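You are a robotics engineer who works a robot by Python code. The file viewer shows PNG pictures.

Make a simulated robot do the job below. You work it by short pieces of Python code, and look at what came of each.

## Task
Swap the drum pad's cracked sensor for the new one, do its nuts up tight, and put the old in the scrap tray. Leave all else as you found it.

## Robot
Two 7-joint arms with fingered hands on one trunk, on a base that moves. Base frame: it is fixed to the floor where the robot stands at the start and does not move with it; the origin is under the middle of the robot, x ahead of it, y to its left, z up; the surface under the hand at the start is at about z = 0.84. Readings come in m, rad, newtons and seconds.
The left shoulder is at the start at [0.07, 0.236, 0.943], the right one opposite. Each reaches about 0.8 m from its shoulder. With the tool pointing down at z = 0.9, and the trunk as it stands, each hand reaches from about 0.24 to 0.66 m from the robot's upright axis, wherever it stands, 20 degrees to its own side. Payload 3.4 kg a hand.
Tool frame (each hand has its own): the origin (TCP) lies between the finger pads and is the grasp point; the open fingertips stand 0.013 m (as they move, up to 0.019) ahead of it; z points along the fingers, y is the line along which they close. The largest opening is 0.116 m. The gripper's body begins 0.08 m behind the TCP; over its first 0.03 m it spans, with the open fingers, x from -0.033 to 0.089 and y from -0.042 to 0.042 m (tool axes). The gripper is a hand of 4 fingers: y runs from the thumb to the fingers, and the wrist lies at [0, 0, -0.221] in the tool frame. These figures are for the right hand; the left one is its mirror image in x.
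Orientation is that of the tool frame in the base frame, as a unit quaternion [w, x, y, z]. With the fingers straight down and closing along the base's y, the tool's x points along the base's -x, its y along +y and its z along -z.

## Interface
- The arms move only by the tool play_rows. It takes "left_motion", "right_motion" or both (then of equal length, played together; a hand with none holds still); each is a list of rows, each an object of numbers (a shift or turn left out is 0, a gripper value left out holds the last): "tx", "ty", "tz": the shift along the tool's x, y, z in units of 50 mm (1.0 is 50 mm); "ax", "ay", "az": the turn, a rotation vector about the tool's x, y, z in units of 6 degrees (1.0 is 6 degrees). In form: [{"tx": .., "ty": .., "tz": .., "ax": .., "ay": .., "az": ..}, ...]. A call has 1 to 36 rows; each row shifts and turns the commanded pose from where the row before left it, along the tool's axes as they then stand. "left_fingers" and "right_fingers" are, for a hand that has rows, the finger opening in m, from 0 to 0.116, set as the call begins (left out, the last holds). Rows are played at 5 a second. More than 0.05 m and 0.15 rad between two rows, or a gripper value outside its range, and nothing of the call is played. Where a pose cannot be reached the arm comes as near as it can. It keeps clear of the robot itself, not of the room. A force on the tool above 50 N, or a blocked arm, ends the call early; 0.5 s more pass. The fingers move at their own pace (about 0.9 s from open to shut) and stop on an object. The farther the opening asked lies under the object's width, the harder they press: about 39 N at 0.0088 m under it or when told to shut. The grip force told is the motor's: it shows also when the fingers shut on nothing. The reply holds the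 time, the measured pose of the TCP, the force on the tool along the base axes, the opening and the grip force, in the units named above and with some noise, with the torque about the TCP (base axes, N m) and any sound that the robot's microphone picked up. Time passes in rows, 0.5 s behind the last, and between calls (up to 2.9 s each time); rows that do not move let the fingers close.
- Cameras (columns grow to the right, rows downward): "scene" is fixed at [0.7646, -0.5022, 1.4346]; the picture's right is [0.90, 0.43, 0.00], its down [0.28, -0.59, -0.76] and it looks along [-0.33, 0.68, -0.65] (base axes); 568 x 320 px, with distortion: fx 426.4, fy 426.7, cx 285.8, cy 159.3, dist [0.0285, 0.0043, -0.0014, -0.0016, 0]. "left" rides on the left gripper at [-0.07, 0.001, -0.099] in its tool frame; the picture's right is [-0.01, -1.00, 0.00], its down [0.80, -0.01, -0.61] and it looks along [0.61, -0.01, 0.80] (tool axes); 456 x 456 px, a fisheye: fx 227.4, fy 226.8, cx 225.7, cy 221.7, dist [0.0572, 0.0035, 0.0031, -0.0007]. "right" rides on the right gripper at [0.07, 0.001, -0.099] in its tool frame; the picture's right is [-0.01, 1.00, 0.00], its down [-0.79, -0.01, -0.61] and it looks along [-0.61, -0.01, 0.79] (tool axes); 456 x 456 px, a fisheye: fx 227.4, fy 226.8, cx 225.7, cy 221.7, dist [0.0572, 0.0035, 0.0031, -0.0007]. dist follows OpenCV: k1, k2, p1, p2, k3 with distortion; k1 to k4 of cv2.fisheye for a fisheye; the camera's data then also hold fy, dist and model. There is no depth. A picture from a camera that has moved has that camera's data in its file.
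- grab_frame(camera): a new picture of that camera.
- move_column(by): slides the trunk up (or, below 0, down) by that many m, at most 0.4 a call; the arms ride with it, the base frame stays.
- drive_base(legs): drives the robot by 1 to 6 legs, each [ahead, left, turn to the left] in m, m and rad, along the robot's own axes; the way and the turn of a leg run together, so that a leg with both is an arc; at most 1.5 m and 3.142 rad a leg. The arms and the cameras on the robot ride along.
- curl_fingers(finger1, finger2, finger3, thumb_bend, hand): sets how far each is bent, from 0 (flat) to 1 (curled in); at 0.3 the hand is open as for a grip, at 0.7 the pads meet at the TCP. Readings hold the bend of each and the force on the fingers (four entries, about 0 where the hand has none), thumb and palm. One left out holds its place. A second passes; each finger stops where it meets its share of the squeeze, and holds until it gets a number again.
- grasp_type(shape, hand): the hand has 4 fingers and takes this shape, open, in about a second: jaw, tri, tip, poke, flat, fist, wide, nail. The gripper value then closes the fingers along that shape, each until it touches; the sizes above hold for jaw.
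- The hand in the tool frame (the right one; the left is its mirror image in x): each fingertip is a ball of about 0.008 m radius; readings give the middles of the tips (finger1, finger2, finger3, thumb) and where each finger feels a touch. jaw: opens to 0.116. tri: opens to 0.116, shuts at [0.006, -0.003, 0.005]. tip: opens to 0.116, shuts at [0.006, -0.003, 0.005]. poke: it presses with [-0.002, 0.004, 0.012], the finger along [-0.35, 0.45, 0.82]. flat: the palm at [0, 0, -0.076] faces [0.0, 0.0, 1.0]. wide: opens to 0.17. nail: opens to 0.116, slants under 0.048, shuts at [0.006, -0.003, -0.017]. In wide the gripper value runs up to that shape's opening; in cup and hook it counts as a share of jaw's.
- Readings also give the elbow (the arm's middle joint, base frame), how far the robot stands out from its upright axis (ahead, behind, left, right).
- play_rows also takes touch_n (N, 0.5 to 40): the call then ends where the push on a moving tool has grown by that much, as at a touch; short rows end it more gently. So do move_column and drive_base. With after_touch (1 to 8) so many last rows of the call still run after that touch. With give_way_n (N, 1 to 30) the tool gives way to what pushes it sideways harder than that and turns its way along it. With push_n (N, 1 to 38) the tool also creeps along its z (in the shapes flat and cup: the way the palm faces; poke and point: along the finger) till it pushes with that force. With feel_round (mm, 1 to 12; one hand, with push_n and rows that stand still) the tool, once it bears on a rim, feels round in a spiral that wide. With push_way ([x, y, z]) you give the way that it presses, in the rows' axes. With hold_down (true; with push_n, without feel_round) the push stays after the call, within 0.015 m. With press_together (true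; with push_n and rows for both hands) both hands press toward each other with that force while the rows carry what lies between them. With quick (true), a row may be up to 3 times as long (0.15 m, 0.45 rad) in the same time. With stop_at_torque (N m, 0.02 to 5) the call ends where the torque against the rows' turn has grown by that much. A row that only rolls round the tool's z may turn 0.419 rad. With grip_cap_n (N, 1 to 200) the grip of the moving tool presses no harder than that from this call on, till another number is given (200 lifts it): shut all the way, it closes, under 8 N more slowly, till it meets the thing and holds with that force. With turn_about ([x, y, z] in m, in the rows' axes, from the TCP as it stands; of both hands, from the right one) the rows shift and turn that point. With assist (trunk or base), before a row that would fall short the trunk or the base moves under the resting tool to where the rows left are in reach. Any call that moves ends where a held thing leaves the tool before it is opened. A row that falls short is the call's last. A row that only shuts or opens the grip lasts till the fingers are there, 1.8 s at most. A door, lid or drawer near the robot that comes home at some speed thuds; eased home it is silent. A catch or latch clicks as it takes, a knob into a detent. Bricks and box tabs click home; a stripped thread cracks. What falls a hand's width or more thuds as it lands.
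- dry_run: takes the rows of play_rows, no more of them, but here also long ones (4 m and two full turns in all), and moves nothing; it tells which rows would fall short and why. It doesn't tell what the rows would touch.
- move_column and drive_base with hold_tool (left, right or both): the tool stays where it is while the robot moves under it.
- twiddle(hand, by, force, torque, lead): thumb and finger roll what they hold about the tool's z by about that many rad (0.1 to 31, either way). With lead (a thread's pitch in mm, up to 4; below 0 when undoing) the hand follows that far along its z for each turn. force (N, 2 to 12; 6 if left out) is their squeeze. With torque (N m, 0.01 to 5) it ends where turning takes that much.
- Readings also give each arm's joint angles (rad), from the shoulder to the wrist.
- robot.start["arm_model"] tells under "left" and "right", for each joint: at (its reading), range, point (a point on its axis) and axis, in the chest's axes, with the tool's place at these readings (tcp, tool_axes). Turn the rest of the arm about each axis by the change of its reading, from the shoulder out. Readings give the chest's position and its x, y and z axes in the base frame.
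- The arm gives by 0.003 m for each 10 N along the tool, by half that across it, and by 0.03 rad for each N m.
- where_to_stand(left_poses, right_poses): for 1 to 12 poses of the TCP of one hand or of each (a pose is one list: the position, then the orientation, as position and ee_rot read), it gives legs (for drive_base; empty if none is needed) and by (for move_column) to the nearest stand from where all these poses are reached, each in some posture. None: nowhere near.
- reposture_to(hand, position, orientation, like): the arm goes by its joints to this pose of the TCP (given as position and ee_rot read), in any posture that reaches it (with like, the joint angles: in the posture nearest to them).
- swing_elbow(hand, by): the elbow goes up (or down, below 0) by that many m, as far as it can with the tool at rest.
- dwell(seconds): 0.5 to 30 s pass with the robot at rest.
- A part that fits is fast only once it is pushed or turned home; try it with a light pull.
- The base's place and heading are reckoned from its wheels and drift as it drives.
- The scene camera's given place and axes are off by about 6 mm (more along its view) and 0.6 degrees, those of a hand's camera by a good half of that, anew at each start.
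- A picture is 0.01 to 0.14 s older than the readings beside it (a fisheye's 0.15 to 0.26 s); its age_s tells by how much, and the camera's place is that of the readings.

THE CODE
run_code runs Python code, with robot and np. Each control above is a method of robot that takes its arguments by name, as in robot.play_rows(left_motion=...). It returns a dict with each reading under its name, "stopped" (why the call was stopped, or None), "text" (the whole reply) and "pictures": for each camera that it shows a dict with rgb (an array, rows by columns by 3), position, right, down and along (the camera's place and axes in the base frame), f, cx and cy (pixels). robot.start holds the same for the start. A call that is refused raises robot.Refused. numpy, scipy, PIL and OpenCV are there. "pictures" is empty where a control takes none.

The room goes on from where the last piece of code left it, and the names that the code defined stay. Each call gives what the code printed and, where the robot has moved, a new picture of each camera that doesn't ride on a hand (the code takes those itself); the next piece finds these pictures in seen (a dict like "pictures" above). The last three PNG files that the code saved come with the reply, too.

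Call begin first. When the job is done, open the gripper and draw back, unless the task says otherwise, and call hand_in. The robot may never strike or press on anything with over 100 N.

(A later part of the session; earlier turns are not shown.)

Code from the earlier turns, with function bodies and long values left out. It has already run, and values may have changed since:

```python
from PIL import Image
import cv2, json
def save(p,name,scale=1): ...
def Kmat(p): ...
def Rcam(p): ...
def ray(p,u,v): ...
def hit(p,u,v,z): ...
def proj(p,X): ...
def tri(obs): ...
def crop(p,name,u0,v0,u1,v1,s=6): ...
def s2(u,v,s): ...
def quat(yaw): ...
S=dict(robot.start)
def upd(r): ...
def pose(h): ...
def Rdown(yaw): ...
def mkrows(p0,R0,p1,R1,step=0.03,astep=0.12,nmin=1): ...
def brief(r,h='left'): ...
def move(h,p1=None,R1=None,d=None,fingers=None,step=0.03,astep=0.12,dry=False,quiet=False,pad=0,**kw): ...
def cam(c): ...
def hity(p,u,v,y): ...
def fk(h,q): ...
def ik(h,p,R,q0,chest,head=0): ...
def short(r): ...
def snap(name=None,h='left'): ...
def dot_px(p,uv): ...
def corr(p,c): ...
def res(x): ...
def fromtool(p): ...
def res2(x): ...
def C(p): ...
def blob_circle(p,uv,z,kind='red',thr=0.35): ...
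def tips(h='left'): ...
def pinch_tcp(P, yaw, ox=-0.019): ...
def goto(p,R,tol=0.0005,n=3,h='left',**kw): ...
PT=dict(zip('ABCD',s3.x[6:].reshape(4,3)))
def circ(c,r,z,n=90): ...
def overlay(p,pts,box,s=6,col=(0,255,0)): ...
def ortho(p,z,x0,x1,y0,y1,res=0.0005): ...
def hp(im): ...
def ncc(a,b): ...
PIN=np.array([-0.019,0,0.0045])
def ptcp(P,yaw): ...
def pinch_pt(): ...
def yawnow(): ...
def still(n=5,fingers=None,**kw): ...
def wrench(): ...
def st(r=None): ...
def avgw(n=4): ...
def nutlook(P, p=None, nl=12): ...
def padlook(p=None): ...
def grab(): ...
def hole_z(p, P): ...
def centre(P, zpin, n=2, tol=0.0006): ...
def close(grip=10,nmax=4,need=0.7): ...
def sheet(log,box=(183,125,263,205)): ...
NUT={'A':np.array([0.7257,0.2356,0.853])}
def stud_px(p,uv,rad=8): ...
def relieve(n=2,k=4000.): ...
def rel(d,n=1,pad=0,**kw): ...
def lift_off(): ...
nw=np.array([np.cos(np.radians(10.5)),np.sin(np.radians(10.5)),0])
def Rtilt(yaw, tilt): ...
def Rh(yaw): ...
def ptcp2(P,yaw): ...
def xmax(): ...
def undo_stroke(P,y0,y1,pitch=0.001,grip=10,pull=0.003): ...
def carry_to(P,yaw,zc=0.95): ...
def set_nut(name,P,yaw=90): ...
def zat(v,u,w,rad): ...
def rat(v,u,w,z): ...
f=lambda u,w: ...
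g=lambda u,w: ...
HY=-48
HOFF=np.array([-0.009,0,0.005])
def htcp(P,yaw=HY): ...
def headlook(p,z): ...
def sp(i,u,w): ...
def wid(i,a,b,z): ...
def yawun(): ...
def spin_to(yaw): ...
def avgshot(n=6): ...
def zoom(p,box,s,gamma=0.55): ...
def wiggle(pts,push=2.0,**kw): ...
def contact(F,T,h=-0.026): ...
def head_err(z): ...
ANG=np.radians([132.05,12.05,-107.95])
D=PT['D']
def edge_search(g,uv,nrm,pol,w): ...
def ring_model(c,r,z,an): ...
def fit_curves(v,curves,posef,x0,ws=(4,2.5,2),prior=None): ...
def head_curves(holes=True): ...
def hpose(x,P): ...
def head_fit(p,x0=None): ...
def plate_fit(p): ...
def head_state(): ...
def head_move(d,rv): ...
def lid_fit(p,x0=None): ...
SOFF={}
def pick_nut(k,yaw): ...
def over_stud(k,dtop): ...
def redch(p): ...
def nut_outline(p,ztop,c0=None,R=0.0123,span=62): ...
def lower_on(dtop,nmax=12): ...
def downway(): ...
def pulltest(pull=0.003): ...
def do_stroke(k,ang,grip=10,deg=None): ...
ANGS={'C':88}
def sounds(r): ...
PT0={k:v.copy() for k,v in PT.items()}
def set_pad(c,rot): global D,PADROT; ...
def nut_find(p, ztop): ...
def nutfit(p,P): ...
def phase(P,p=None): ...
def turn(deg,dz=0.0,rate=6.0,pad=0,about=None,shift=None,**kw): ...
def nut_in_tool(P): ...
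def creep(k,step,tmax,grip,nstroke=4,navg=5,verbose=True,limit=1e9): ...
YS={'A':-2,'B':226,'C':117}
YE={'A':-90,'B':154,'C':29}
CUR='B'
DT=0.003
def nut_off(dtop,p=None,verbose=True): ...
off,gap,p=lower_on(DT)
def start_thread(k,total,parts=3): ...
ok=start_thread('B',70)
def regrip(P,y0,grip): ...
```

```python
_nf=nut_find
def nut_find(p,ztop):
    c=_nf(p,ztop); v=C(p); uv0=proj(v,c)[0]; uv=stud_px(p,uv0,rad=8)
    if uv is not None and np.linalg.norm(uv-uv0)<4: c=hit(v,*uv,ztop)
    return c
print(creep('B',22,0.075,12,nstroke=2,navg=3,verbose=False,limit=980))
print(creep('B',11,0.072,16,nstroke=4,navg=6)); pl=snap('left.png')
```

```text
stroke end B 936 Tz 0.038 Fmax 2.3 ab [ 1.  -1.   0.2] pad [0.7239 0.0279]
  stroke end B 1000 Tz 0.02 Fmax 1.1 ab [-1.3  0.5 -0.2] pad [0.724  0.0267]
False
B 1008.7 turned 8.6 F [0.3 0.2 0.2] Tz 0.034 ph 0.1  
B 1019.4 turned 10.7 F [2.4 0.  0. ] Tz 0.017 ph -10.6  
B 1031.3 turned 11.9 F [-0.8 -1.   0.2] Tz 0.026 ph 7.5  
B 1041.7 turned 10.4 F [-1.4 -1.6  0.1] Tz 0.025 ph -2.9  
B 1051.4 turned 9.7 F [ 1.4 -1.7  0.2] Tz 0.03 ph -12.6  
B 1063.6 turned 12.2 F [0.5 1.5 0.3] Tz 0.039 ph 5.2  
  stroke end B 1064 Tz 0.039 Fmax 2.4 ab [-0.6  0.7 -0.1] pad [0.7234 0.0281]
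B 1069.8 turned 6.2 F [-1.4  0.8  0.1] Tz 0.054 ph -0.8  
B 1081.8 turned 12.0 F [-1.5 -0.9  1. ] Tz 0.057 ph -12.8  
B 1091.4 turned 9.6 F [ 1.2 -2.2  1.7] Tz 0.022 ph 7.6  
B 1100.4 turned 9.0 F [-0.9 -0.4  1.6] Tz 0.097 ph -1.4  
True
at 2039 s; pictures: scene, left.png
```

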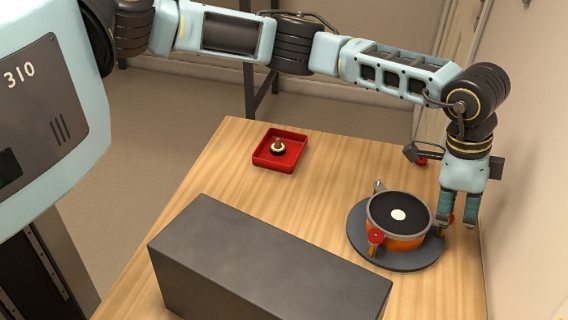

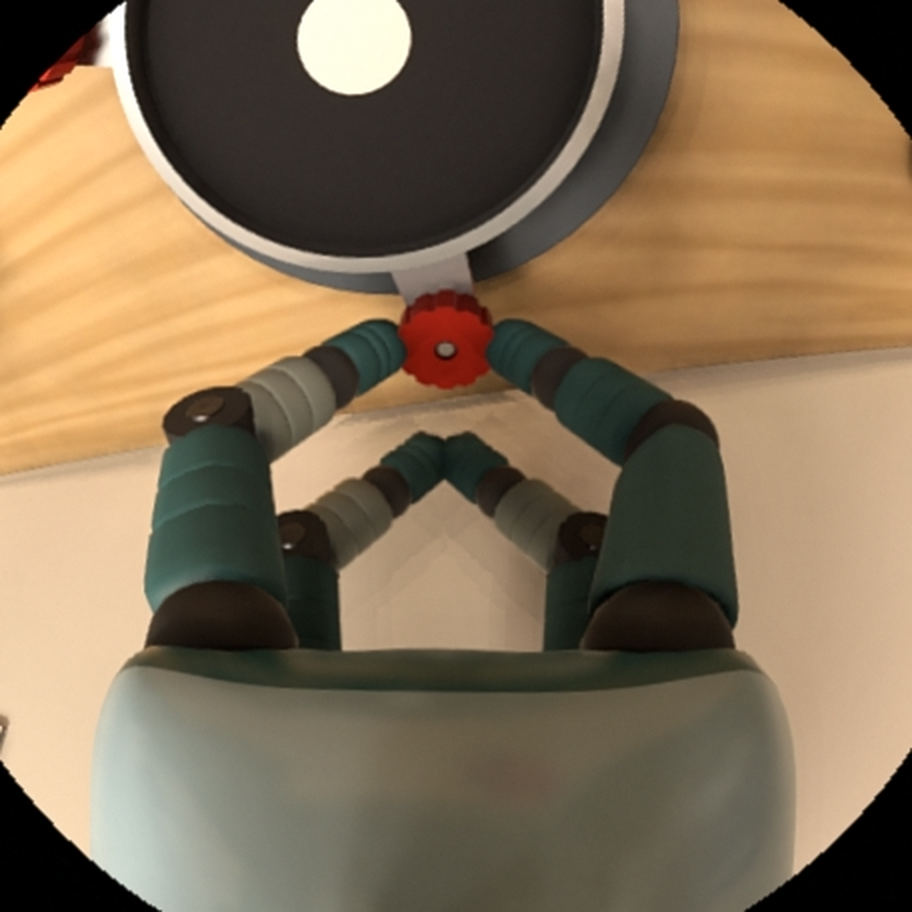

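```python
still(4,fingers=0.033); rel([0,0,0.02],4,touch_n=4); rel([-0.025,0,0.03],3)
CUR='A'; TILT=0
ptab=pick_nut('A',90); DT=float(np.clip(0.853-ptab['tool'][0][2]+0.0045,0.0025,0.0042)); print(DT)
p=over_stud('A',DT)
off,gap,p=lower_on(DT)
save(p,'left.png',2); Image.fromarray(zoom(p,(183,120,263,210),9,0.7)).save('m2.png')
```

```text
t=2047.0 left p=[0.726  0.216  0.9352] yaw=89.8 z=[-0.004 -0.004 -1.   ] F=[0.7, 0.9, 0.7] T=[0.02, 0.0, 0.0] open=0.0368 grip=0.1 stop=None
   | left joints allow a turn about the tool's z of: [2.967, -2.967]
t=2048.3 left p=[0.7261 0.2165 0.8765] yaw=90.3 z=[ 0.004  0.01  -1.   ] F=[-0.5, 0.4, -0.2] T=[-0.03, 0.0, 0.0] open=0.0368 grip=0.0 stop=None
   | left joints allow a turn about the tool's z of: [2.967, -2.967]
Traceback (most recent call last):
  File "code27", line 19, in centre
    p=grab(); c=nutfit(p,P); e=np.r_[c[:2],zpin]-pinch_pt()
                ~~~~~~^^^^^
  File "code86", line 19, in nutfit
    def nutfit(p,P): return nut_find(p,P[2])
                            ~~~~~~~~^^^^^^^^
  File "code92", line 4, in nut_find
    c=_nf(p,ztop); v=C(p); uv0=proj(v,c)[0]; uv=stud_px(p,uv0,rad=8)
  File "code86", line 17, in nut_find
    if not(e<0.9) or np.linalg.norm(c-c0)>0.003: raise RuntimeError(f'nut fit unsure {e} {c} {c0}')
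                                                 ^^^^^^^^^^^^^^^^^^^^^^^^^^^^^^^^^^^^^^^^^^^^^^^^^^
RuntimeError: nut fit unsure 1.0924033358475722 [0.7309 0.242  0.853 ] [0.7301 0.2415 0.853 ]
at 2048 s; pictures: scene
```

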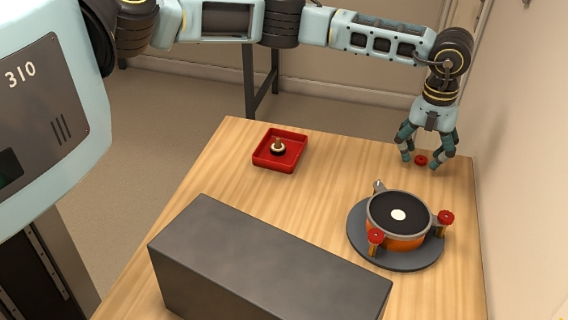

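```python
p=snap(); Image.fromarray(np.hstack([overlay(C(p),[circ(NUT['A'],0.0123,0.853,36)],(173,105,273,205),6),np.dstack([cv2.resize(np.clip(redch(p),0,255).astype(np.uint8)[105:205,173:273],(600,600))]*3)])).save('m.png')
```

```text
at 2049 s; pictures: scene, m.png
```

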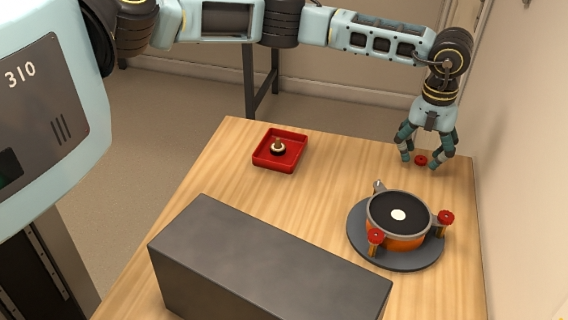

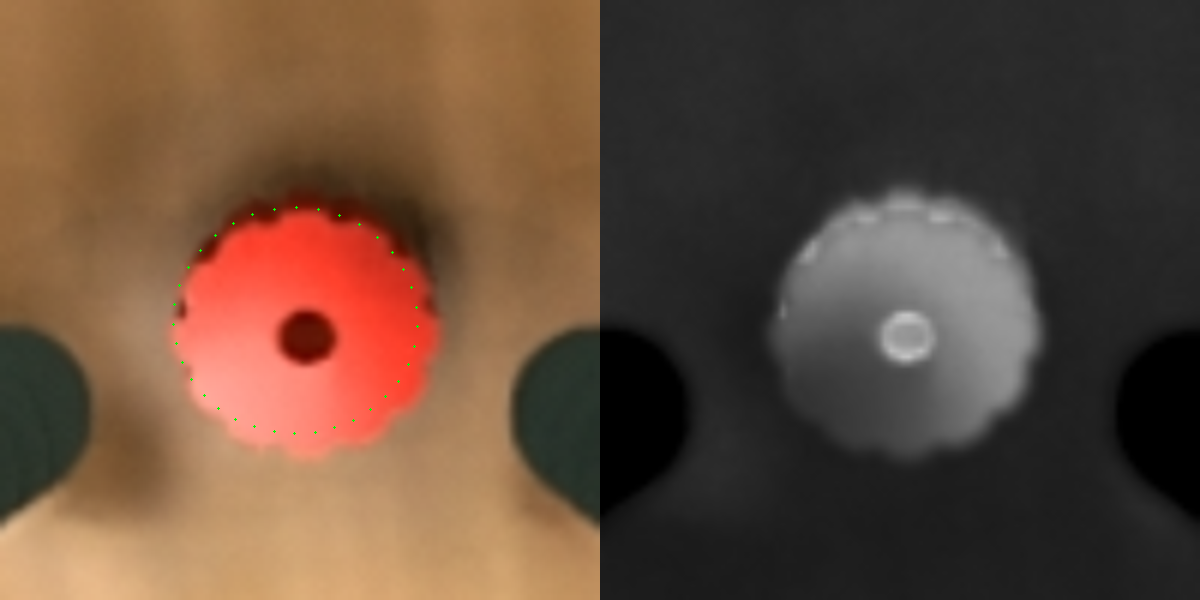

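```python
def nut_find(p,ztop):
    v=C(p); pt,Rt=p['tool']
    try:
        c=_nf(p,ztop); uv0=proj(v,c)[0]; uv=stud_px(p,uv0,rad=8)
        if uv is not None and np.linalg.norm(uv-uv0)<4: c=hit(v,*uv,ztop)
        return c
    except Exception as ex:
        uv0=proj(v,np.r_[(pt+Rt.apply(PIN))[:2],ztop])[0]; uv=stud_px(p,uv0,rad=8)
        if uv is None or np.linalg.norm(uv-uv0)>6: raise
        return hit(v,*uv,ztop)
P=NUT['A'].copy()
print('e',centre(P,0.866)); r=rel([0,0,-0.015],5,1,touch_n=3); print('e',centre(P,0.8505,n=3)); st()
r=close(10); st(r); print(S['left_touch']); ptab=grab(); DT=float(np.clip(0.853-pinch_pt()[2],0.0025,0.0042)); print(DT)
r=rel([0,0,0.008],4,2); st(r); pheld=grab()
Image.fromarray(np.hstack([zoom(p,(183,130,263,210),6,0.8) for p in (ptab,pheld)])).save('m.png')
```

```text
e [-0.0007  0.0005  0.0015]
e [-0.0002 -0.0002  0.    ]
pin=[0.7258 0.2331 0.8505] yaw=90.2 F=[0.4 0.2 0.9] T=[-0.008 -0.008 -0.002] open=0.0368 grip=0.0 ff=[0.0, 0.0, 0.0, 0.1, 0.1, 0.0] 
pin=[0.7257 0.2341 0.8496] yaw=90.2 F=[ 0.6 -0.5  0. ] T=[0.002 0.013 0.011] open=0.0144 grip=10.1 ff=[9.5, 0.1, 0.0, 0.1, 9.4, 0.1] 
[[-0.0189, 0.0127, 0.0038], None, None, [-0.0196, -0.013, 0.0041]]
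0.0034388072761269983
pin=[0.726  0.2342 0.8575] yaw=90.2 F=[ 0.7 -0.1 -0.6] T=[ 0.032  0.033 -0.007] open=0.0142 grip=10.5 ff=[9.7, 0.0, 0.0, 0.0, 9.8, 0.0]
at 2056 s; pictures: scene, m.png
```

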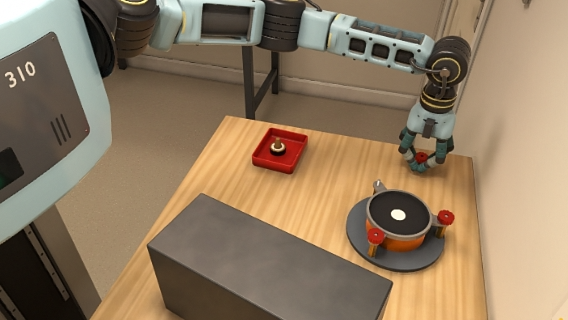

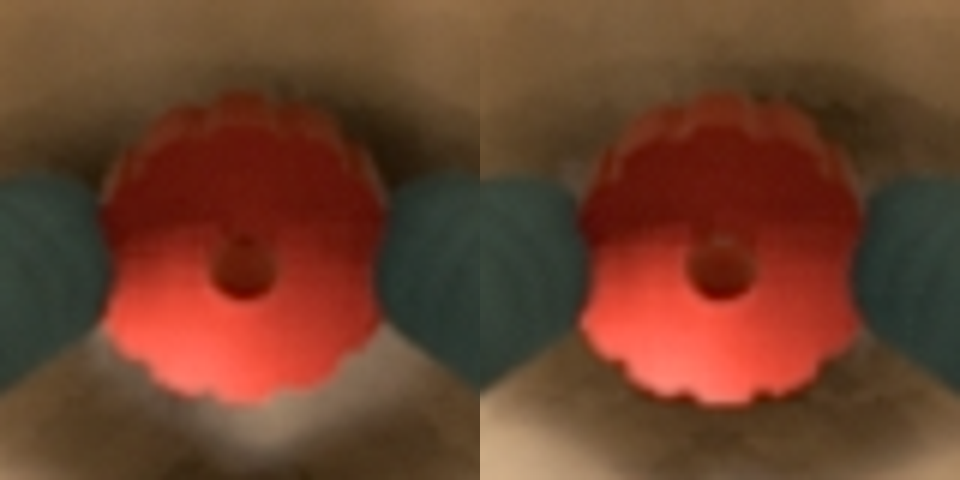

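```python
p=over_stud('A',DT)
off,gap,p=lower_on(DT)
save(p,'left.png',2); Image.fromarray(zoom(p,(183,120,263,210),9,0.7)).save('m2.png')
```

```text
t=2060.3 left p=[0.6728 0.0609 0.9461] yaw=90.3 z=[-0.003  0.003 -1.   ] F=[0.5, -0.3, -0.1] T=[0.01, 0.03, -0.01] open=0.0142 grip=10.2 stop=None
   | left joints allow a turn about the tool's z of: [3.491, -2.443]
t=2064.8 left p=[0.6516 0.081  0.9296] yaw=-1.9 z=[ 0.004 -0.004 -1.   ] F=[0.1, -0.4, -0.3] T=[0.01, 0.02, 0.01] open=0.0142 grip=10.5 stop=None
   | left joints allow a turn about the tool's z of: [1.92, -4.014]
   px [223.  175.3] [222.7 175. ] off mm [-2.41 -0.98] gap mm 14.3
   px [223.  175.3] [222.9 175.5] off mm [ 0.76 -0.19] gap mm 3.7
   px [223.  175.3] [222.7 175.1] off mm [-0.17 -0.51] gap mm 1.6
   px [223.  175.3] [222.9 175.3] off mm [ 0.72 -0.2 ] gap mm 2.0
   px [223.  175.3] [222.7 175.5] off mm [-0.8  -0.06] gap mm 2.1
   px [223.  175.3] [222.7 175.5] off mm [-0.78 -0.05] gap mm 2.1
[0.6749 0.0827 0.9121] [0.25, 0.2, -0.06] [-1.1, 0.6, -0.8] None
   px [223.  175.3] [222.7 175.6] off mm [0.01 0.2 ] gap mm 0.6
[0.6745 0.0823 0.9092] [-0.25, -0.03, -0.01] [-0.7, -0.5, 0.2] None
   px [223.1 175.4] [223.1 174.2] off mm [ 0.9  -0.34] gap mm -1.0
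[0.6737 0.0832 0.9106] [-0.16, -0.18, -0.27] [0.5, -0.1, 0.6] None
   px [223.1 175.4] [222.9 174.3] off mm [0.23 0.62] gap mm -2.0
[0.6737 0.0835 0.9079] [0.16, -0.19, -0.15] [-0.7, 0.1, 0.0] None
   px [223.1 175.4] [222.8 174.3] off mm [0.2  0.47] gap mm -3.9
[0.6737 0.0839 0.906 ] [0.08, -0.39, -0.4] [0.4, 0.0, -0.5] None
   px [223.1 175.3] [222.8 174.6] off mm [-0.28  0.62] gap mm -5.5
[0.6733 0.0827 0.9043] [0.14, -0.15, -0.21] [-0.6, 0.6, -0.2] None
   px [223.  175.3] [222.7 174.4] off mm [-0.06  0.29] gap mm -7.2
[0.6738 0.082  0.9018] [-0.71, -0.01, -1.02] [-1.1, 0.3, -1.5] None
   px [223.  175.4] [223.  174.4] off mm [-0.29 -0.15] gap mm -9.3
[0.6735 0.082  0.9014] [-0.36, -0.37, 0.55] [0.6, -0.8, 0.5] None
   px [223.  175.3] [222.9 174.3] off mm [-0.59 -0.09] gap mm -9.8
[0.6736 0.082  0.9009] [0.1, -1.61, 3.16] [1.1, -0.8, 1.1] touch
   px [223.2 175.6] [223.1 174.5] off mm [-0.73 -0.05] gap mm -10.3
at 2082 s; pictures: scene, left.png, m2.png
```

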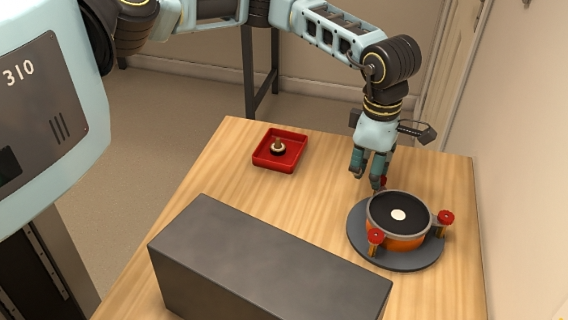

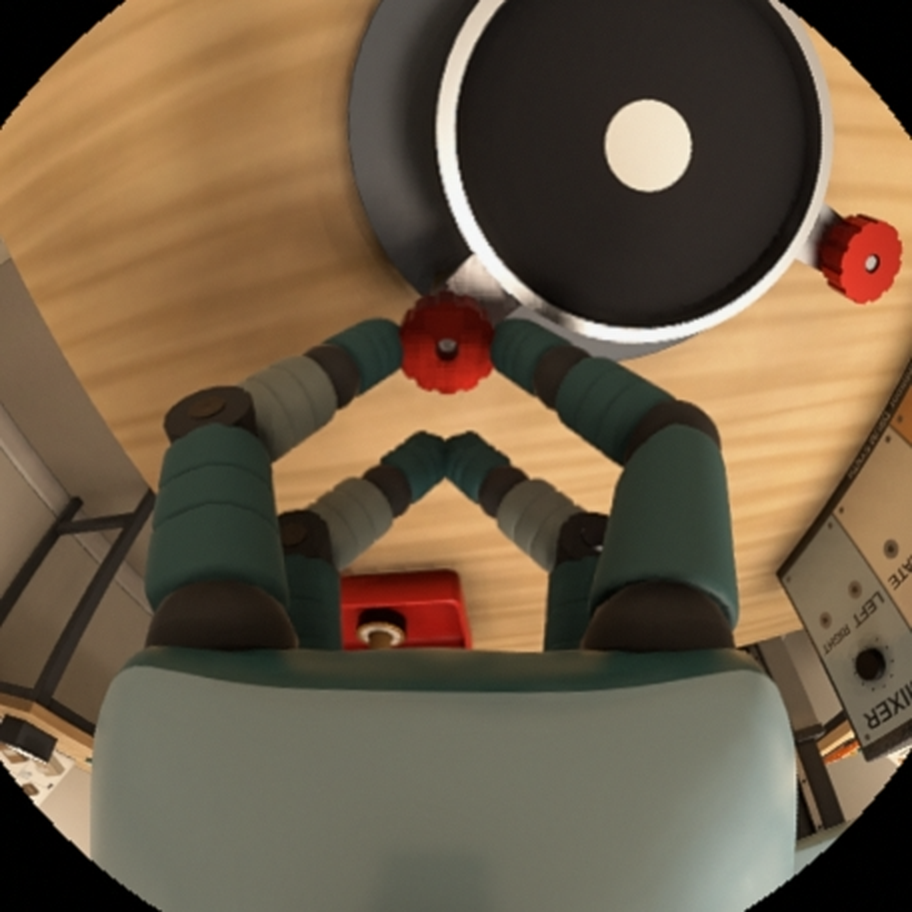

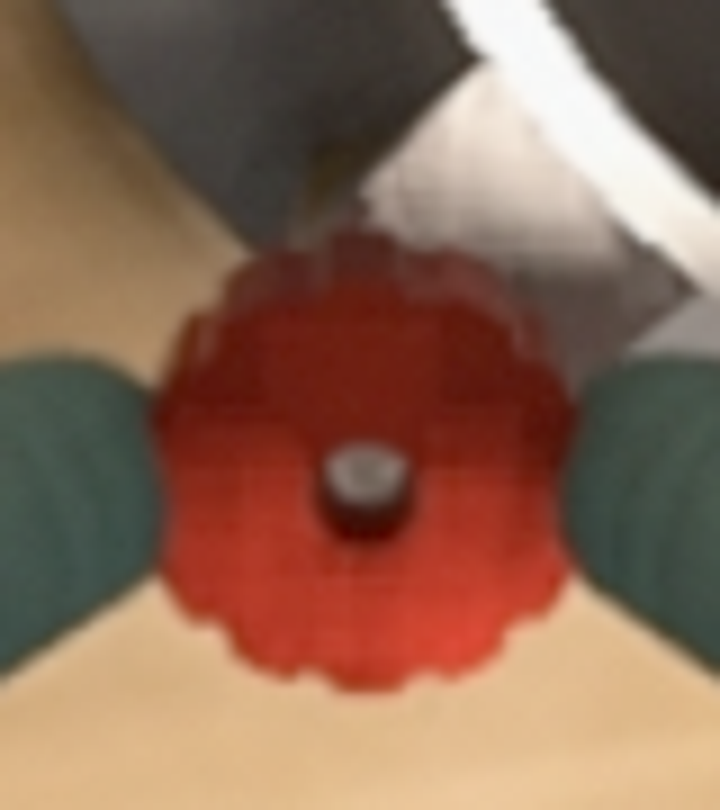

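```python
ok=start_thread('A',84,4); print(ok); ANGS['A']=80
YS['A']=-3; YE['A']=-87
if ok:
    hitseat=creep('A',21,0.08,10,nstroke=12,navg=2,verbose=False,limit=920); print(hitseat,ANGS)
    if not hitseat: print(creep('A',10.5,0.072,16,nstroke=3,navg=6))
pl=snap('left.png')
```

```text
pin=[0.6736 0.082  0.9009] yaw=-2.1 F=[ 1.7 -0.2  1.8] T=[ 0.012 -0.018 -0.007] open=0.0143 grip=9.7 ff=[9.6, 0.1, 0.0, 0.1, 10.9, 0.1] 
   px [223.2 175.4] [223.  174.3] off mm [-0.71  0.05] gap mm -10.3
[ 1.  -0.3  2.1] [0.043 0.025 0.027] None []
[ 0.3 -0.1  1.2] [-0.001  0.001  0.025] None []
[ 0.6 -2.   1.9] [0.008 0.011 0.039] None []
[1.3 0.4 1.9] [-0.019 -0.005 -0.001] None []
pull [-1.26  0.56  1.59] [-0.42 -0.04 -3.24]
True
  stroke end A 156 Tz 0.04 Fmax 2.8 ab [-1.3 -0.5  0. ] pad [0.725 0.029]
  stroke end A 236 Tz 0.036 Fmax 2.6 ab [ 0.9  0.6 -0. ] pad [0.7245 0.0278]
  stroke end A 318 Tz 0.014 Fmax 2.1 ab [-0.2 -0.3  0. ] pad [0.7253 0.0289]
  stroke end A 402 Tz 0.005 Fmax 2.5 ab [-0.8 -0.3  0. ] pad [0.7245 0.0282]
  stroke end A 476 Tz 0.035 Fmax 1.8 ab [ 0.4  0.4 -0. ] pad [0.7247 0.0278]
  stroke end A 558 Tz 0.033 Fmax 1.5 ab [-0.7 -0.2  0. ] pad [0.725  0.0294]
  stroke end A 642 Tz -0.006 Fmax 1.5 ab [ 0.3  0.1 -0. ] pad [0.7238 0.0284]
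  stroke end A 719 Tz 0.024 Fmax 2.1 ab [-1.4 -0.7  0. ] pad [0.7251 0.0291]
  stroke end A 800 Tz 0.017 Fmax 2.0 ab [ 0.4  0.2 -0. ] pad [0.7247 0.0291]
  stroke end A 885 Tz 0.049 Fmax 3.2 ab [-0.2  0.7 -0. ] pad [0.7246 0.0283]
  stroke end A 970 Tz 0.013 Fmax 1.9 ab [ 1.3 -0.4 -0. ] pad [0.7246 0.0287]
False {'C': np.float64(1144.5679409870302), 'B': np.float64(1100.438970340788), 'A': np.float64(970.2428357926779)}
A 973.4 turned 3.2 F [ 1.1  0.5 -0. ] Tz -0.007 ph 7.9  
A 981.6 turned 8.2 F [ 0.2 -0.2  0.5] Tz 0.016 ph -0.3  
A 991.5 turned 9.9 F [-0.1 -0.4  0. ] Tz 0.023 ph -10.2  
A 1001.7 turned 10.2 F [ 0.7 -0.2  0. ] Tz 0.017 ph 9.6  
A 1013.4 turned 11.7 F [ 1.5 -1.2 -0. ] Tz 0.029 ph -2.1  
A 1023.5 turned 10.1 F [0.4 1.1 0.2] Tz -0.014 ph -12.2  
A 1031.7 turned 8.2 F [1.  0.2 0.1] Tz 0.037 ph 9.6  
A 1043.0 turned 11.4 F [ 2.1 -0.2  0.3] Tz 0.027 ph -1.7  
  stroke end A 1043 Tz 0.027 Fmax 2.1 ab [ 0.8  0.3 -0. ] pad [0.7245 0.0292]
A 1052.6 turned 9.6 F [ 0.3 -1.9 -0. ] Tz 0.014 ph -11.2  
A 1063.9 turned 11.3 F [1.5 0.2 0.4] Tz 0.031 ph 7.5  
A 1073.7 turned 9.8 F [-0.3  0.8  0. ] Tz 0.038 ph -2.3  
A 1083.6 turned 9.9 F [-0.7  0.8 -0.3] Tz 0.054 ph -12.2  
A 1093.7 turned 10.1 F [0.8 0.6 0.2] Tz 0.055 ph 7.7  
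A 1103.3 turned 9.6 F [-0.1  0.4  0.7] Tz 0.076 ph -1.9  
True
at 2389 s; pictures: scene, left.png
```

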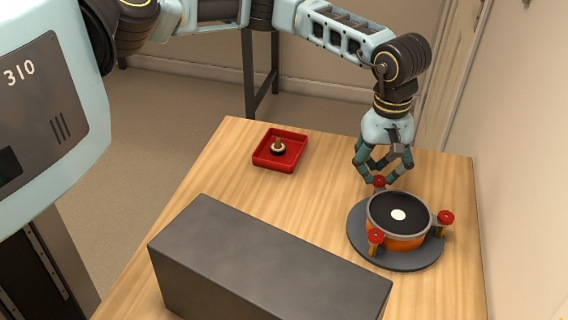

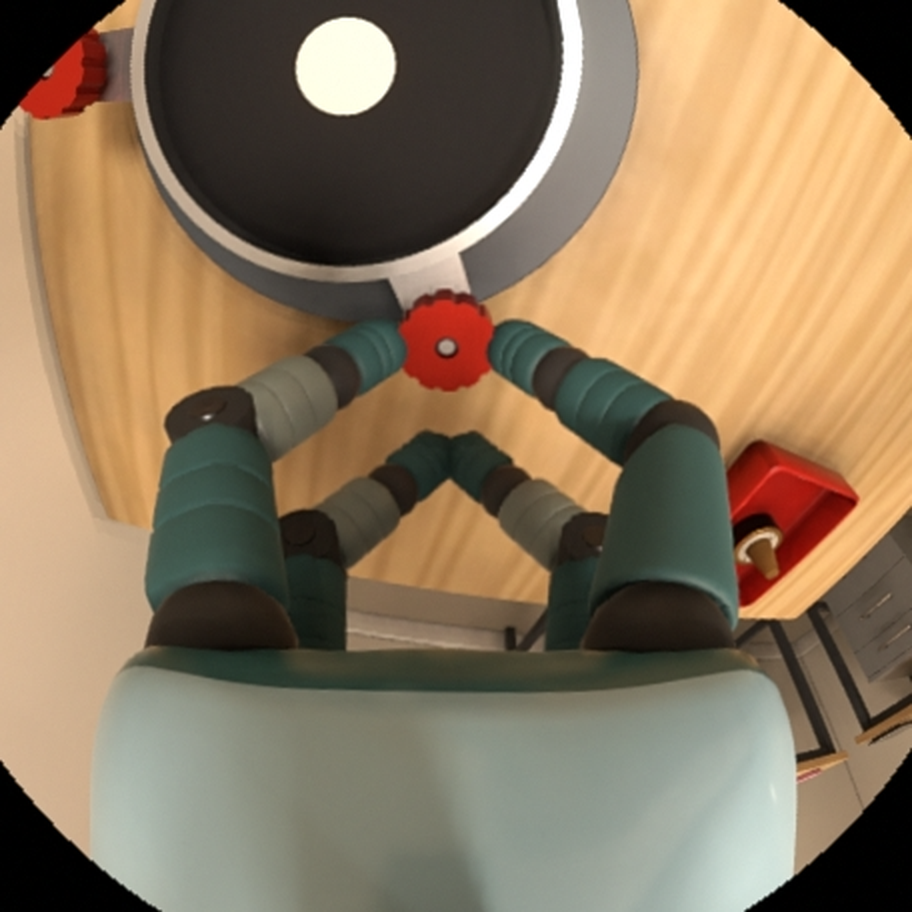

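```python
def tighten(k,y0,tmax,grip=24,step=5,maxdeg=60,navg=10):
    P=PT[k].copy(); regrip(P,y0,grip); ph=phase(P); ab=nut_in_tool(P); F,T=avgw(4); print('ab',((ab-PIN)*1000).round(1),'ph',round(ph,1),F.round(1),T.round(3),S['left_finger forces'])
    done=0; hist=[]
    while done<maxdeg:
        r=turn(-step,rate=2.5,pad=1,about=ab,shift=F/6000 if np.linalg.norm(F[:2])>1.2 else None); done+=step
        F,T=avgw(navg); p=grab(); ph1=phase(P,p); d=-((ph1-ph+step+15)%30-15-step); ph=ph1; ANGS[k]+=d
        tz=T[2]-np.cross(pose('left')[1].apply(ab-PIN),F)[2]; hist.append((ANGS[k],tz))
        print(k,round(ANGS[k],1),'turned',round(d,1),'F',F.round(1),'Tz',tz.round(3),'ph',round(ph,1),'pad',padlook(p)[:2],sounds(r) or '',r['stopped'] or '')
        if tz>tmax or r['stopped'] or sounds(r): break
    return hist
hA=tighten('A',-15,0.17)
```

```text
ab [-1.   1.2  0. ] ph 0.4 [-3.1 -0.4  0. ] [ 0.027  0.022 -0.01 ] [21.1, 0.0, 0.1, 0.0, 22.3, 0.1]
A 1106.8 turned 3.4 F [-3.1 -0.1 -0.1] Tz 0.083 ph -3.1 pad [0.725  0.0287]  
A 1111.0 turned 4.3 F [-2.2  1.1  0. ] Tz 0.084 ph -7.3 pad [0.7244 0.0287]  
A 1115.7 turned 4.7 F [-1.8  1.4  0.1] Tz 0.082 ph -12.0 pad [0.7236 0.0281]  
A 1120.4 turned 4.7 F [-1.1  2.3 -0.2] Tz 0.087 ph 13.3 pad [0.7253 0.0285]  
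A 1124.5 turned 4.1 F [-1.6  1.1  0. ] Tz 0.1 ph 9.2 pad [0.7233 0.029 ]  
A 1128.4 turned 3.9 F [-0.4  1.4  0.1] Tz 0.116 ph 5.3 pad [0.7237 0.03  ]  
A 1132.9 turned 4.5 F [-0.9  3.   0.1] Tz 0.13 ph 0.8 pad [0.7239 0.0305]  
A 1137.6 turned 4.7 F [0.1 1.7 0.1] Tz 0.144 ph -3.9 pad [0.7237 0.0301]  
A 1143.7 turned 6.1 F [ 0.   1.2 -0. ] Tz 0.132 ph -10.0 pad [0.7238 0.0283]  
Traceback (most recent call last):
  File "code98", line 7, in tighten
    F,T=avgw(navg); p=grab(); ph1=phase(P,p); d=-((ph1-ph+step+15)%30-15-step); ph=ph1; ANGS[k]+=d
                                  ~~~~~^^^^^
  File "code86", line 22, in phase
    v=C(p); c=nut_find(p,P[2]); rc=redch(p).astype(np.float32)
              ~~~~~~~~^^^^^^^^
  File "code95", line 5, in nut_find
    c=_nf(p,ztop); uv0=proj(v,c)[0]; uv=stud_px(p,uv0,rad=8)
  File "code86", line 17, in nut_find
    if not(e<0.9) or np.linalg.norm(c-c0)>0.003: raise RuntimeError(f'nut fit unsure {e} {c} {c0}')
                                                 ^^^^^^^^^^^^^^^^^^^^^^^^^^^^^^^^^^^^^^^^^^^^^^^^^^
RuntimeError: nut fit unsure 1.1358137426189048 [0.6723 0.0717 0.9025] [0.6729 0.0726 0.9025]
at 2460 s; pictures: scene
```

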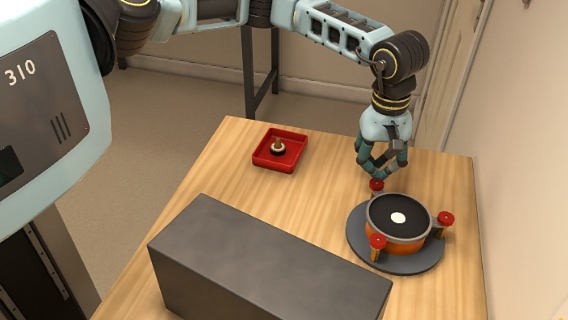

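```python
st(); print(S['left_touch'],S['left_fingertips'],r['text'][-400:])
pl=snap('left.png'); ps=cam('scene'); 
Image.fromarray(np.hstack([zoom(ps,(330,150,470,290),5,1),zoom(robot.start['pictures']['scene'],(330,150,470,290),5,1)])).save('c1.png')
```

```text
pin=[0.6703 0.0888 0.9002] yaw=-65.3 F=[-2.1  6.1  0.3] T=[0.008 0.003 0.008] open=0.0002 grip=23.9 ff=[0.1, 0.0, 0.0, 0.0, 0.0, 0.1] 
[None, None, None, [-0.0223, -0.0085, 0.0039]] [[-0.0189, 0.0044, 0.0033], [0.0184, 0.0048, 0.005], [0.0189, -0.0052, 0.005], [-0.0176, -0.0022, 0.002]] 307, -2.194, 2.021, -0.97, 2.009, 2.25]
right_elbow: [0.3137, -0.7859, 1.2653]
left joints allow a turn about the tool's z of: [2.967, -2.967]
trunk travel left (down, up): [-0.683, 0.257]
robot x, y, heading: [0.2117, -0.2903, -0.004]
stands out: [0.571, 0.263, 0.6, 0.564]
chest position: [0.2125, -0.288, 1.1756]
chest axes: [[1.0, -0.0029, -0.0021], [0.0029, 1.0, -0.0003], [0.0021, 0.0003, 1.0]]
at 2461 s; pictures: scene, left.png, c1.png
```

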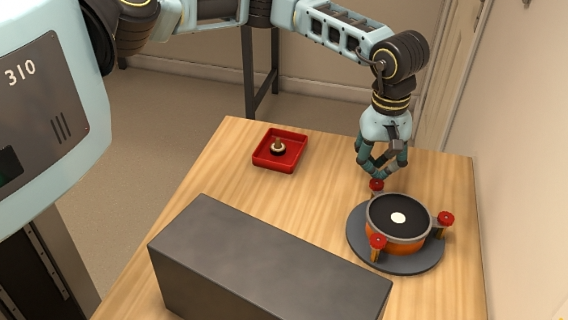

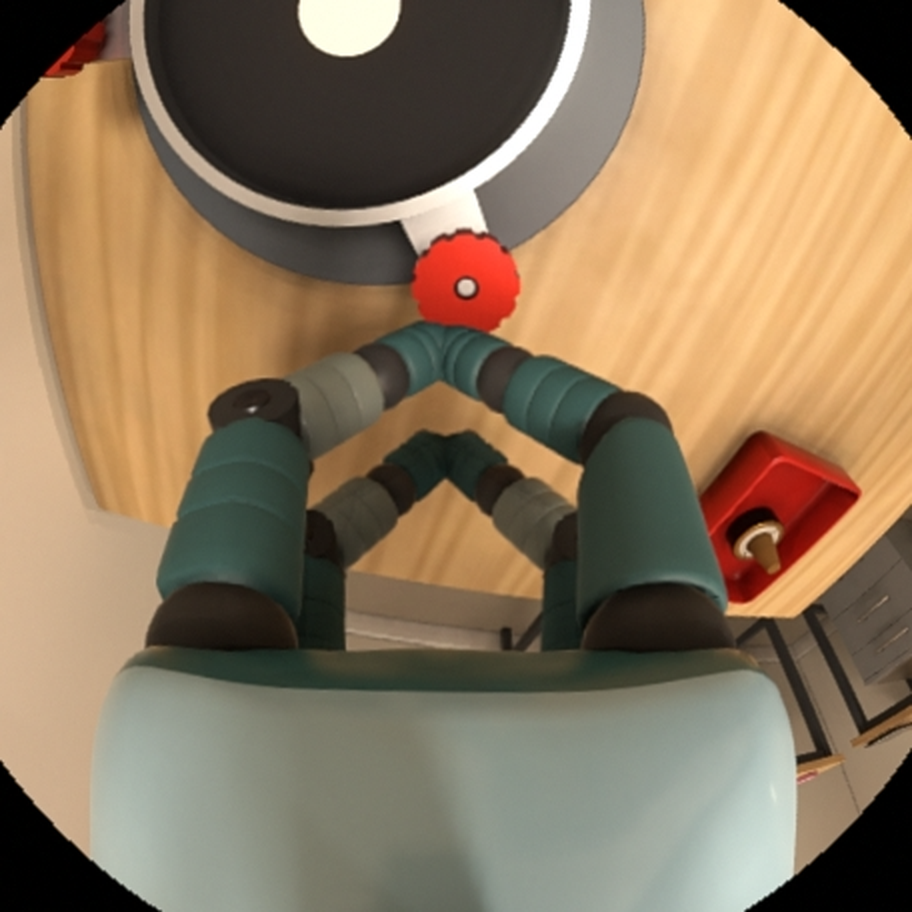

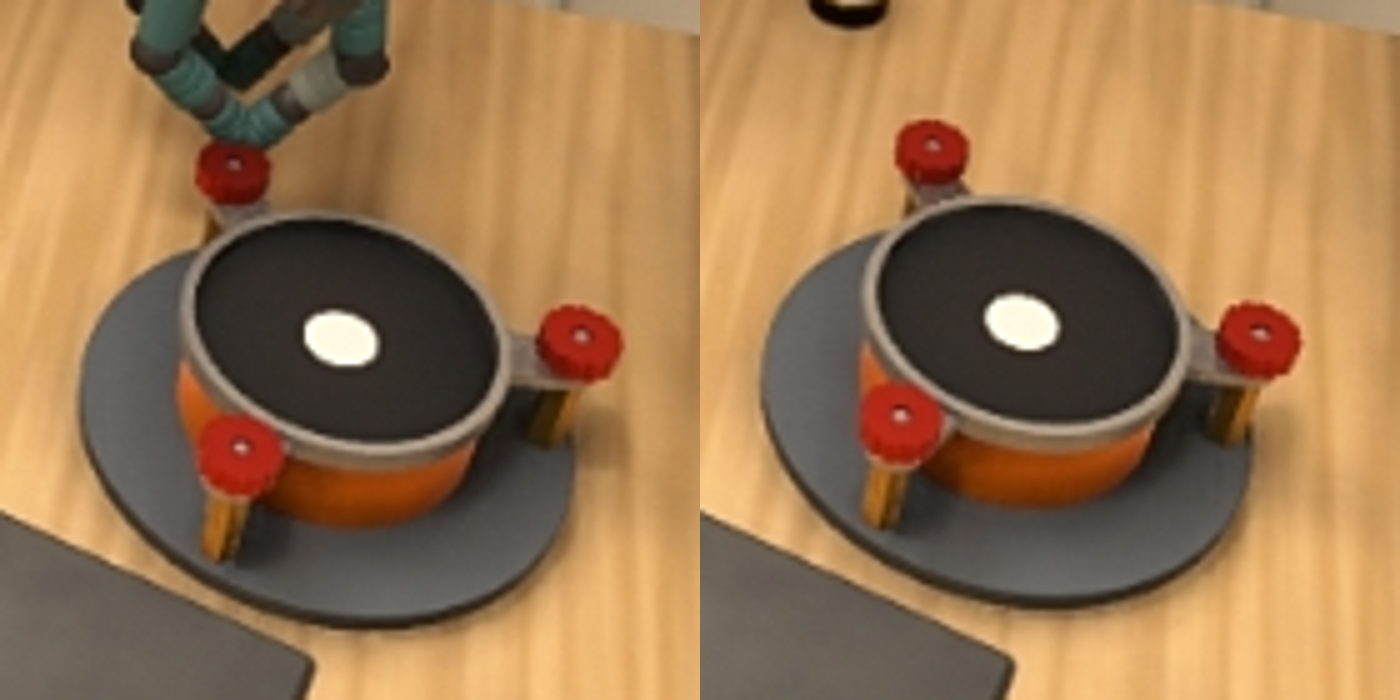

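```python
u=pose('left')[1].apply([1,0,0]); r=rel(0.006*u*[1,1,0],3,2); st(r)
r=rel([0,0,0.05],8,touch_n=4); st(r)
def survey(yaws=(-20,45,110),z=0.965):
    out={k:[] for k in 'ABCD'}; pics=[]
    for yaw in yaws:
        spin_to(yaw); goto([D[0]-0.012*(yaw<30),D[1],z],Rdown(yaw),n=0,fingers=0.116); p=snap(); pics.append(p); v=C(p)
        g=np.asarray(p['rgb']).astype(float); 
        best=None
        for du in [(0,0),(8,0),(-8,0),(0,8),(0,-8)]:
            uv=proj(v,D)[0]+du
            if g[int(uv[1]),int(uv[0])].mean()>130: best=uv; break
        out['D'].append(hit(v,*dot_px(v,best),0.887))
        m=cv2.morphologyEx((redch(p)>85).astype(np.uint8),cv2.MORPH_CLOSE,np.ones((9,9),np.uint8)); n,l,stt,cc=cv2.connectedComponentsWithStats(m)
        for k in 'ABC':
            uv=proj(v,PT[k])[0]; i=1+np.argmin([np.hypot(*(cc[j]-uv))+(1e3 if stt[j,4]<150 else 0) for j in range(1,n)])
            q=stud_px(p,cc[i]+[0,1],rad=6)
            if q is not None and np.linalg.norm(q-uv)<25: out[k].append(hit(v,*q,0.9022))
    Pn={k:np.median(out[k],0) for k in out}
    for k in Pn: print(k,Pn[k],len(out[k]),np.std(out[k],0)[:2],'moved mm',((Pn[k]-PT0[k])*1000).round(1)[:2])
    cn=np.mean([Pn[k] for k in 'ABC'],0); rot=np.mean([(np.degrees(np.arctan2(*(Pn[k]-cn)[1::-1])-a)+180)%360-180 for k,a in zip('ABC',ANG)])
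    print('centre',cn,'rot',round(rot,1),'wall gap B',round(0.866-Pn['B']@nw,4))
    Image.fromarray(np.hstack([zoom(p,(110,20,350,260),2,1) for p in pics])).save('m.png')
    return cn,rot
TILT=0
cn,rot=survey(); set_pad(cn,rot)
```

```text
pin=[0.6686 0.0904 0.9   ] yaw=-65.3 F=[-0.6  0.   0.6] T=[0.03  0.012 0.02 ] open=0.0002 grip=13.4 ff=[0.1, 0.0, 0.0, 0.0, 0.0, 0.0] 
pin=[0.6682 0.0909 0.9002] yaw=-65.3 F=[1.  0.9 0.3] T=[-0.009  0.027 -0.014] open=0.0002 grip=18.9 ff=[0.1, 0.1, 0.1, 0.0, 0.1, 0.0] stopped in row 1 (left hand): the held thing left the tool; the commanded pose is now the measured one
t=2465.1 left p=[0.7127 0.0272 0.9647] yaw=-20.0 z=[-0.005 -0.003 -1.   ] F=[0.4, -0.1, -0.2] T=[-0.01, -0.03, -0.01] open=0.1147 grip=0.1 stop=None
   | left joints allow a turn about the tool's z of: [1.571, -4.363]
t=2468.2 left p=[0.724  0.0297 0.9649] yaw=45.0 z=[ 0.  0. -1.] F=[0.7, 0.6, 0.7] T=[0.01, 0.0, 0.0] open=0.1147 grip=0.0 stop=None
   | left joints allow a turn about the tool's z of: [2.618, -3.316]
t=2471.2 left p=[0.7245 0.0283 0.9645] yaw=110.4 z=[ 0.001  0.004 -1.   ] F=[0.6, -0.6, 0.9] T=[0.0, -0.01, -0.02] open=0.1147 grip=0.1 stop=None
   | left joints allow a turn about the tool's z of: [3.84, -2.094]
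A [0.6665 0.0606 0.9022] 2 [0.0001 0.0003] moved mm [ -1.6 -20.8]
B [0.7944 0.0427 0.9022] 3 [0.0006 0.0003] moved mm [4.5 0.8]
C [ 0.7152 -0.059   0.9022] 2 [0.0005 0.    ] moved mm [ 20.2 -14.9]
D [0.7251 0.0154 0.887 ] 3 [0.0003 0.0005] moved mm [  7.4 -11. ]
centre [0.7254 0.0148 0.9022] rot 10.0 wall gap B 0.0771
at 2472 s; pictures: scene, m.png
```

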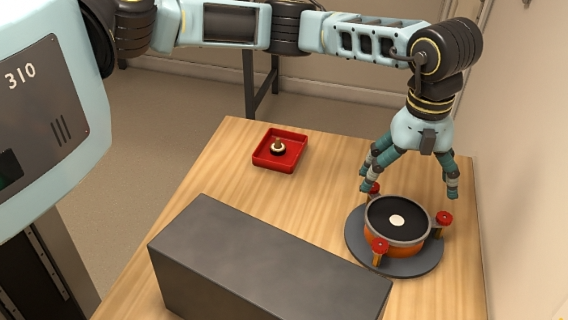

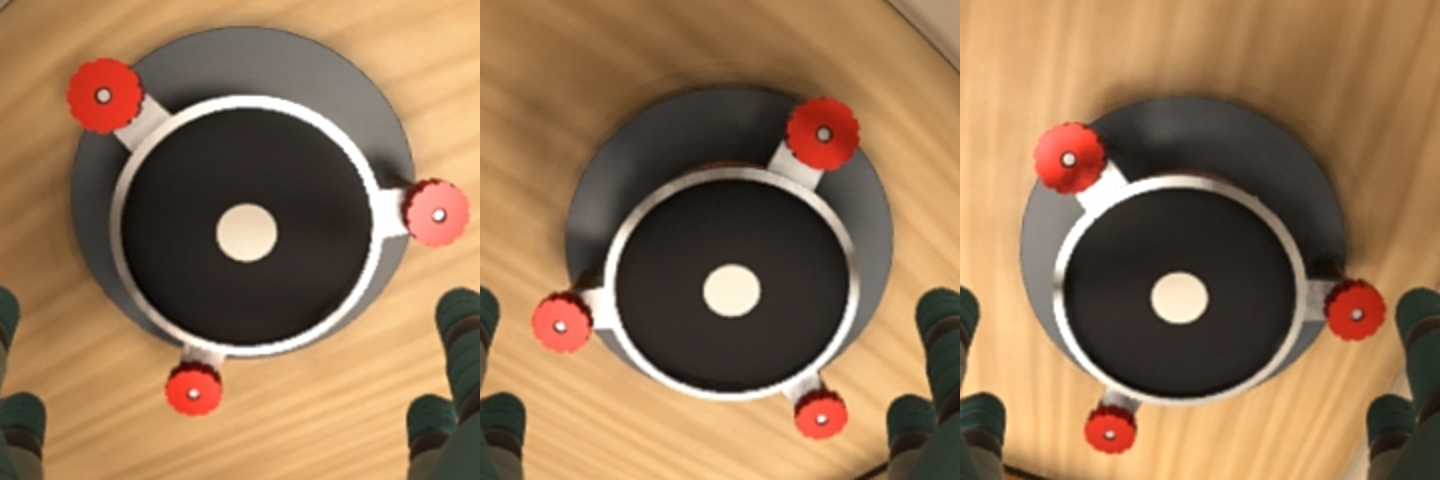

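```python
def up(dz,lat=(0,0)):
    z1=pose('left')[0][2]+dz
    for i in range(4):
        d=z1-pose('left')[0][2]
        if d<0.003: break
        r=rel([0,0,d],max(2,int(d/0.006)),touch_n=5)
    assert z1-pose('left')[0][2]<0.004
    if lat!=(0,0): rel([lat[0],lat[1],0.0],3)
r=upd(robot.grasp_type(shape='jaw',hand='left'))
yh=HY+rot; spin_to(yh)
goto(htcp([D[0],D[1],0.95],yh),Rdown(yh),n=0,fingers=0.116,astep=0.14)
goto(htcp([D[0],D[1],0.92],yh),Rdown(yh),n=1,step=0.01)
e=head_err(0.887); print(e); rel(e,1,2)
r=rel([0,0,0.890-tips()[:,2].mean()],12,2,touch_n=3); brief(r); print(head_err(0.887))
pl=snap('left.png')
```

```text
t=2477.8 left p=[0.7196 0.0199 0.9535] yaw=-37.8 z=[ 0.001 -0.003 -1.   ] F=[-0.2, 0.2, 0.3] T=[-0.04, -0.02, 0.0] open=0.1147 grip=0.1 stop=None
   | left joints allow a turn about the tool's z of: [1.222, -4.712]
t=2479.8 left p=[0.7193 0.0209 0.9242] yaw=-37.8 z=[ 0.002 -0.001 -1.   ] F=[0.0, -0.4, -0.1] T=[-0.03, -0.01, -0.02] open=0.1147 grip=0.0 stop=None
   | left joints allow a turn about the tool's z of: [1.222, -4.712]
[-0.0003  0.0004 -0.    ]
t=2483.6 left p=[0.7187 0.0202 0.8946] yaw=-38.1 z=[ 0.002 -0.001 -1.   ] F=[0.2, -0.8, 0.0] T=[-0.04, 0.0, 0.02] open=0.1147 grip=0.1 stop=None
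   | left joints allow a turn about the tool's z of: [1.222, -4.887]
[ 0.0002  0.0011 -0.    ]
at 2484 s; pictures: scene, left.png
```

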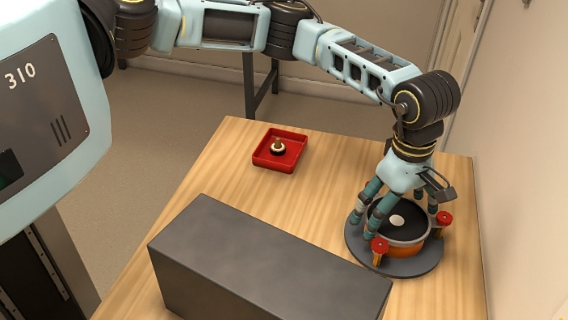

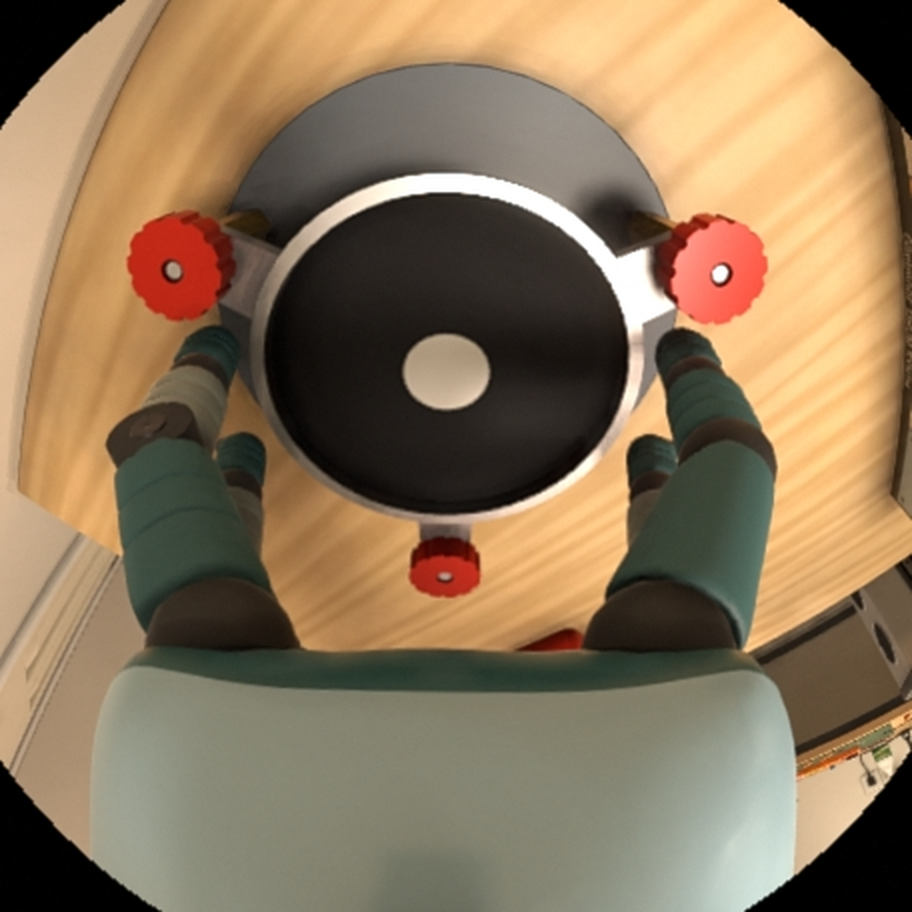

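```python
r=still(10,fingers=0.06,grip_cap_n=18); print(S['left_finger forces'],S['left_mean force'])
c=headlook(grab(),0.887); d=(PT0['D']-c)*[1,1,0]; print(d)
d=d+0.0015*d/np.linalg.norm(d)
r=turn(-10.5,rate=1.2,pad=2,about=HOFF,shift=d); brief(r)
relieve(2)
r=still(5,fingers=0.116); brief(r)
up(0.06)
cn,rot=survey(); set_pad(cn,rot)
```

```text
[0.0, 0.1, 0.0, 0.0, 0.1, 0.0] [-5.36, 3.3, 0.63]
[ 0.0245 -0.0218 -0.    ]
t=2489.3 left p=[0.7384 0.0025 0.9043] yaw=-44.8 z=[ 0.003 -0.014 -1.   ] F=[0.1, -1.4, 4.6] T=[-0.22, 0.09, -0.03] open=0.0597 grip=0.1 stop=stopped in row 8 (left hand): the held thing left the tool; the commanded pose is now the measured one
   | left joints allow a turn about the tool's z of: [1.222, -4.887]
   | stopped in row 8 (left hand): the held thing left the tool; the commanded pose is now the measured one
t=2494.3 left p=[0.738  0.0035 0.9001] yaw=-44.7 z=[ 0.008 -0.007 -1.   ] F=[0.1, 0.1, 0.6] T=[0.03, -0.03, 0.02] open=0.1152 grip=0.1 stop=None
   | left joints allow a turn about the tool's z of: [1.222, -4.887]
t=2498.5 left p=[0.7142 0.0176 0.9646] yaw=-20.0 z=[-0.002 -0.002 -1.   ] F=[0.8, -0.7, -0.4] T=[0.0, 0.01, -0.01] open=0.1152 grip=0.0 stop=None
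   | left joints allow a turn about the tool's z of: [1.571, -4.363]
t=2501.8 left p=[0.7258 0.0145 0.9657] yaw=44.9 z=[ 0.001  0.003 -1.   ] F=[0.2, 0.0, -0.3] T=[0.02, -0.02, -0.01] open=0.1152 grip=0.1 stop=None
   | left joints allow a turn about the tool's z of: [2.793, -3.142]
t=2504.7 left p=[0.7245 0.0132 0.966 ] yaw=110.3 z=[-0.004  0.001 -1.   ] F=[-0.6, 0.1, 0.0] T=[0.02, -0.02, -0.01] open=0.1152 grip=0.1 stop=None
   | left joints allow a turn about the tool's z of: [3.84, -2.094]
numpy/_core/_methods.py:222: RuntimeWarning: Degrees of freedom <= 0 for slice
  ret = _var(a, axis=axis, dtype=dtype, out=out, ddof=ddof,
numpy/_core/_methods.py:180: RuntimeWarning: invalid value encountered in divide
  arrmean = um.true_divide(arrmean, div, out=arrmean,
numpy/_core/_methods.py:214: RuntimeWarning: invalid value encountered in scalar divide
  ret = ret.dtype.type(ret / rcount)
Traceback (most recent call last):
  File "code102", line 9, in <module>
    cn,rot=survey(); set_pad(cn,rot)
           ~~~~~~^^
  File "code100", line 20, in survey
    for k in Pn: print(k,Pn[k],len(out[k]),np.std(out[k],0)[:2],'moved mm',((Pn[k]-PT0[k])*1000).round(1)[:2])
                                           ~~~~~~~~~~~~~~~~^^^^
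IndexError: invalid index to scalar variable.
at 2505 s; pictures: scene
```

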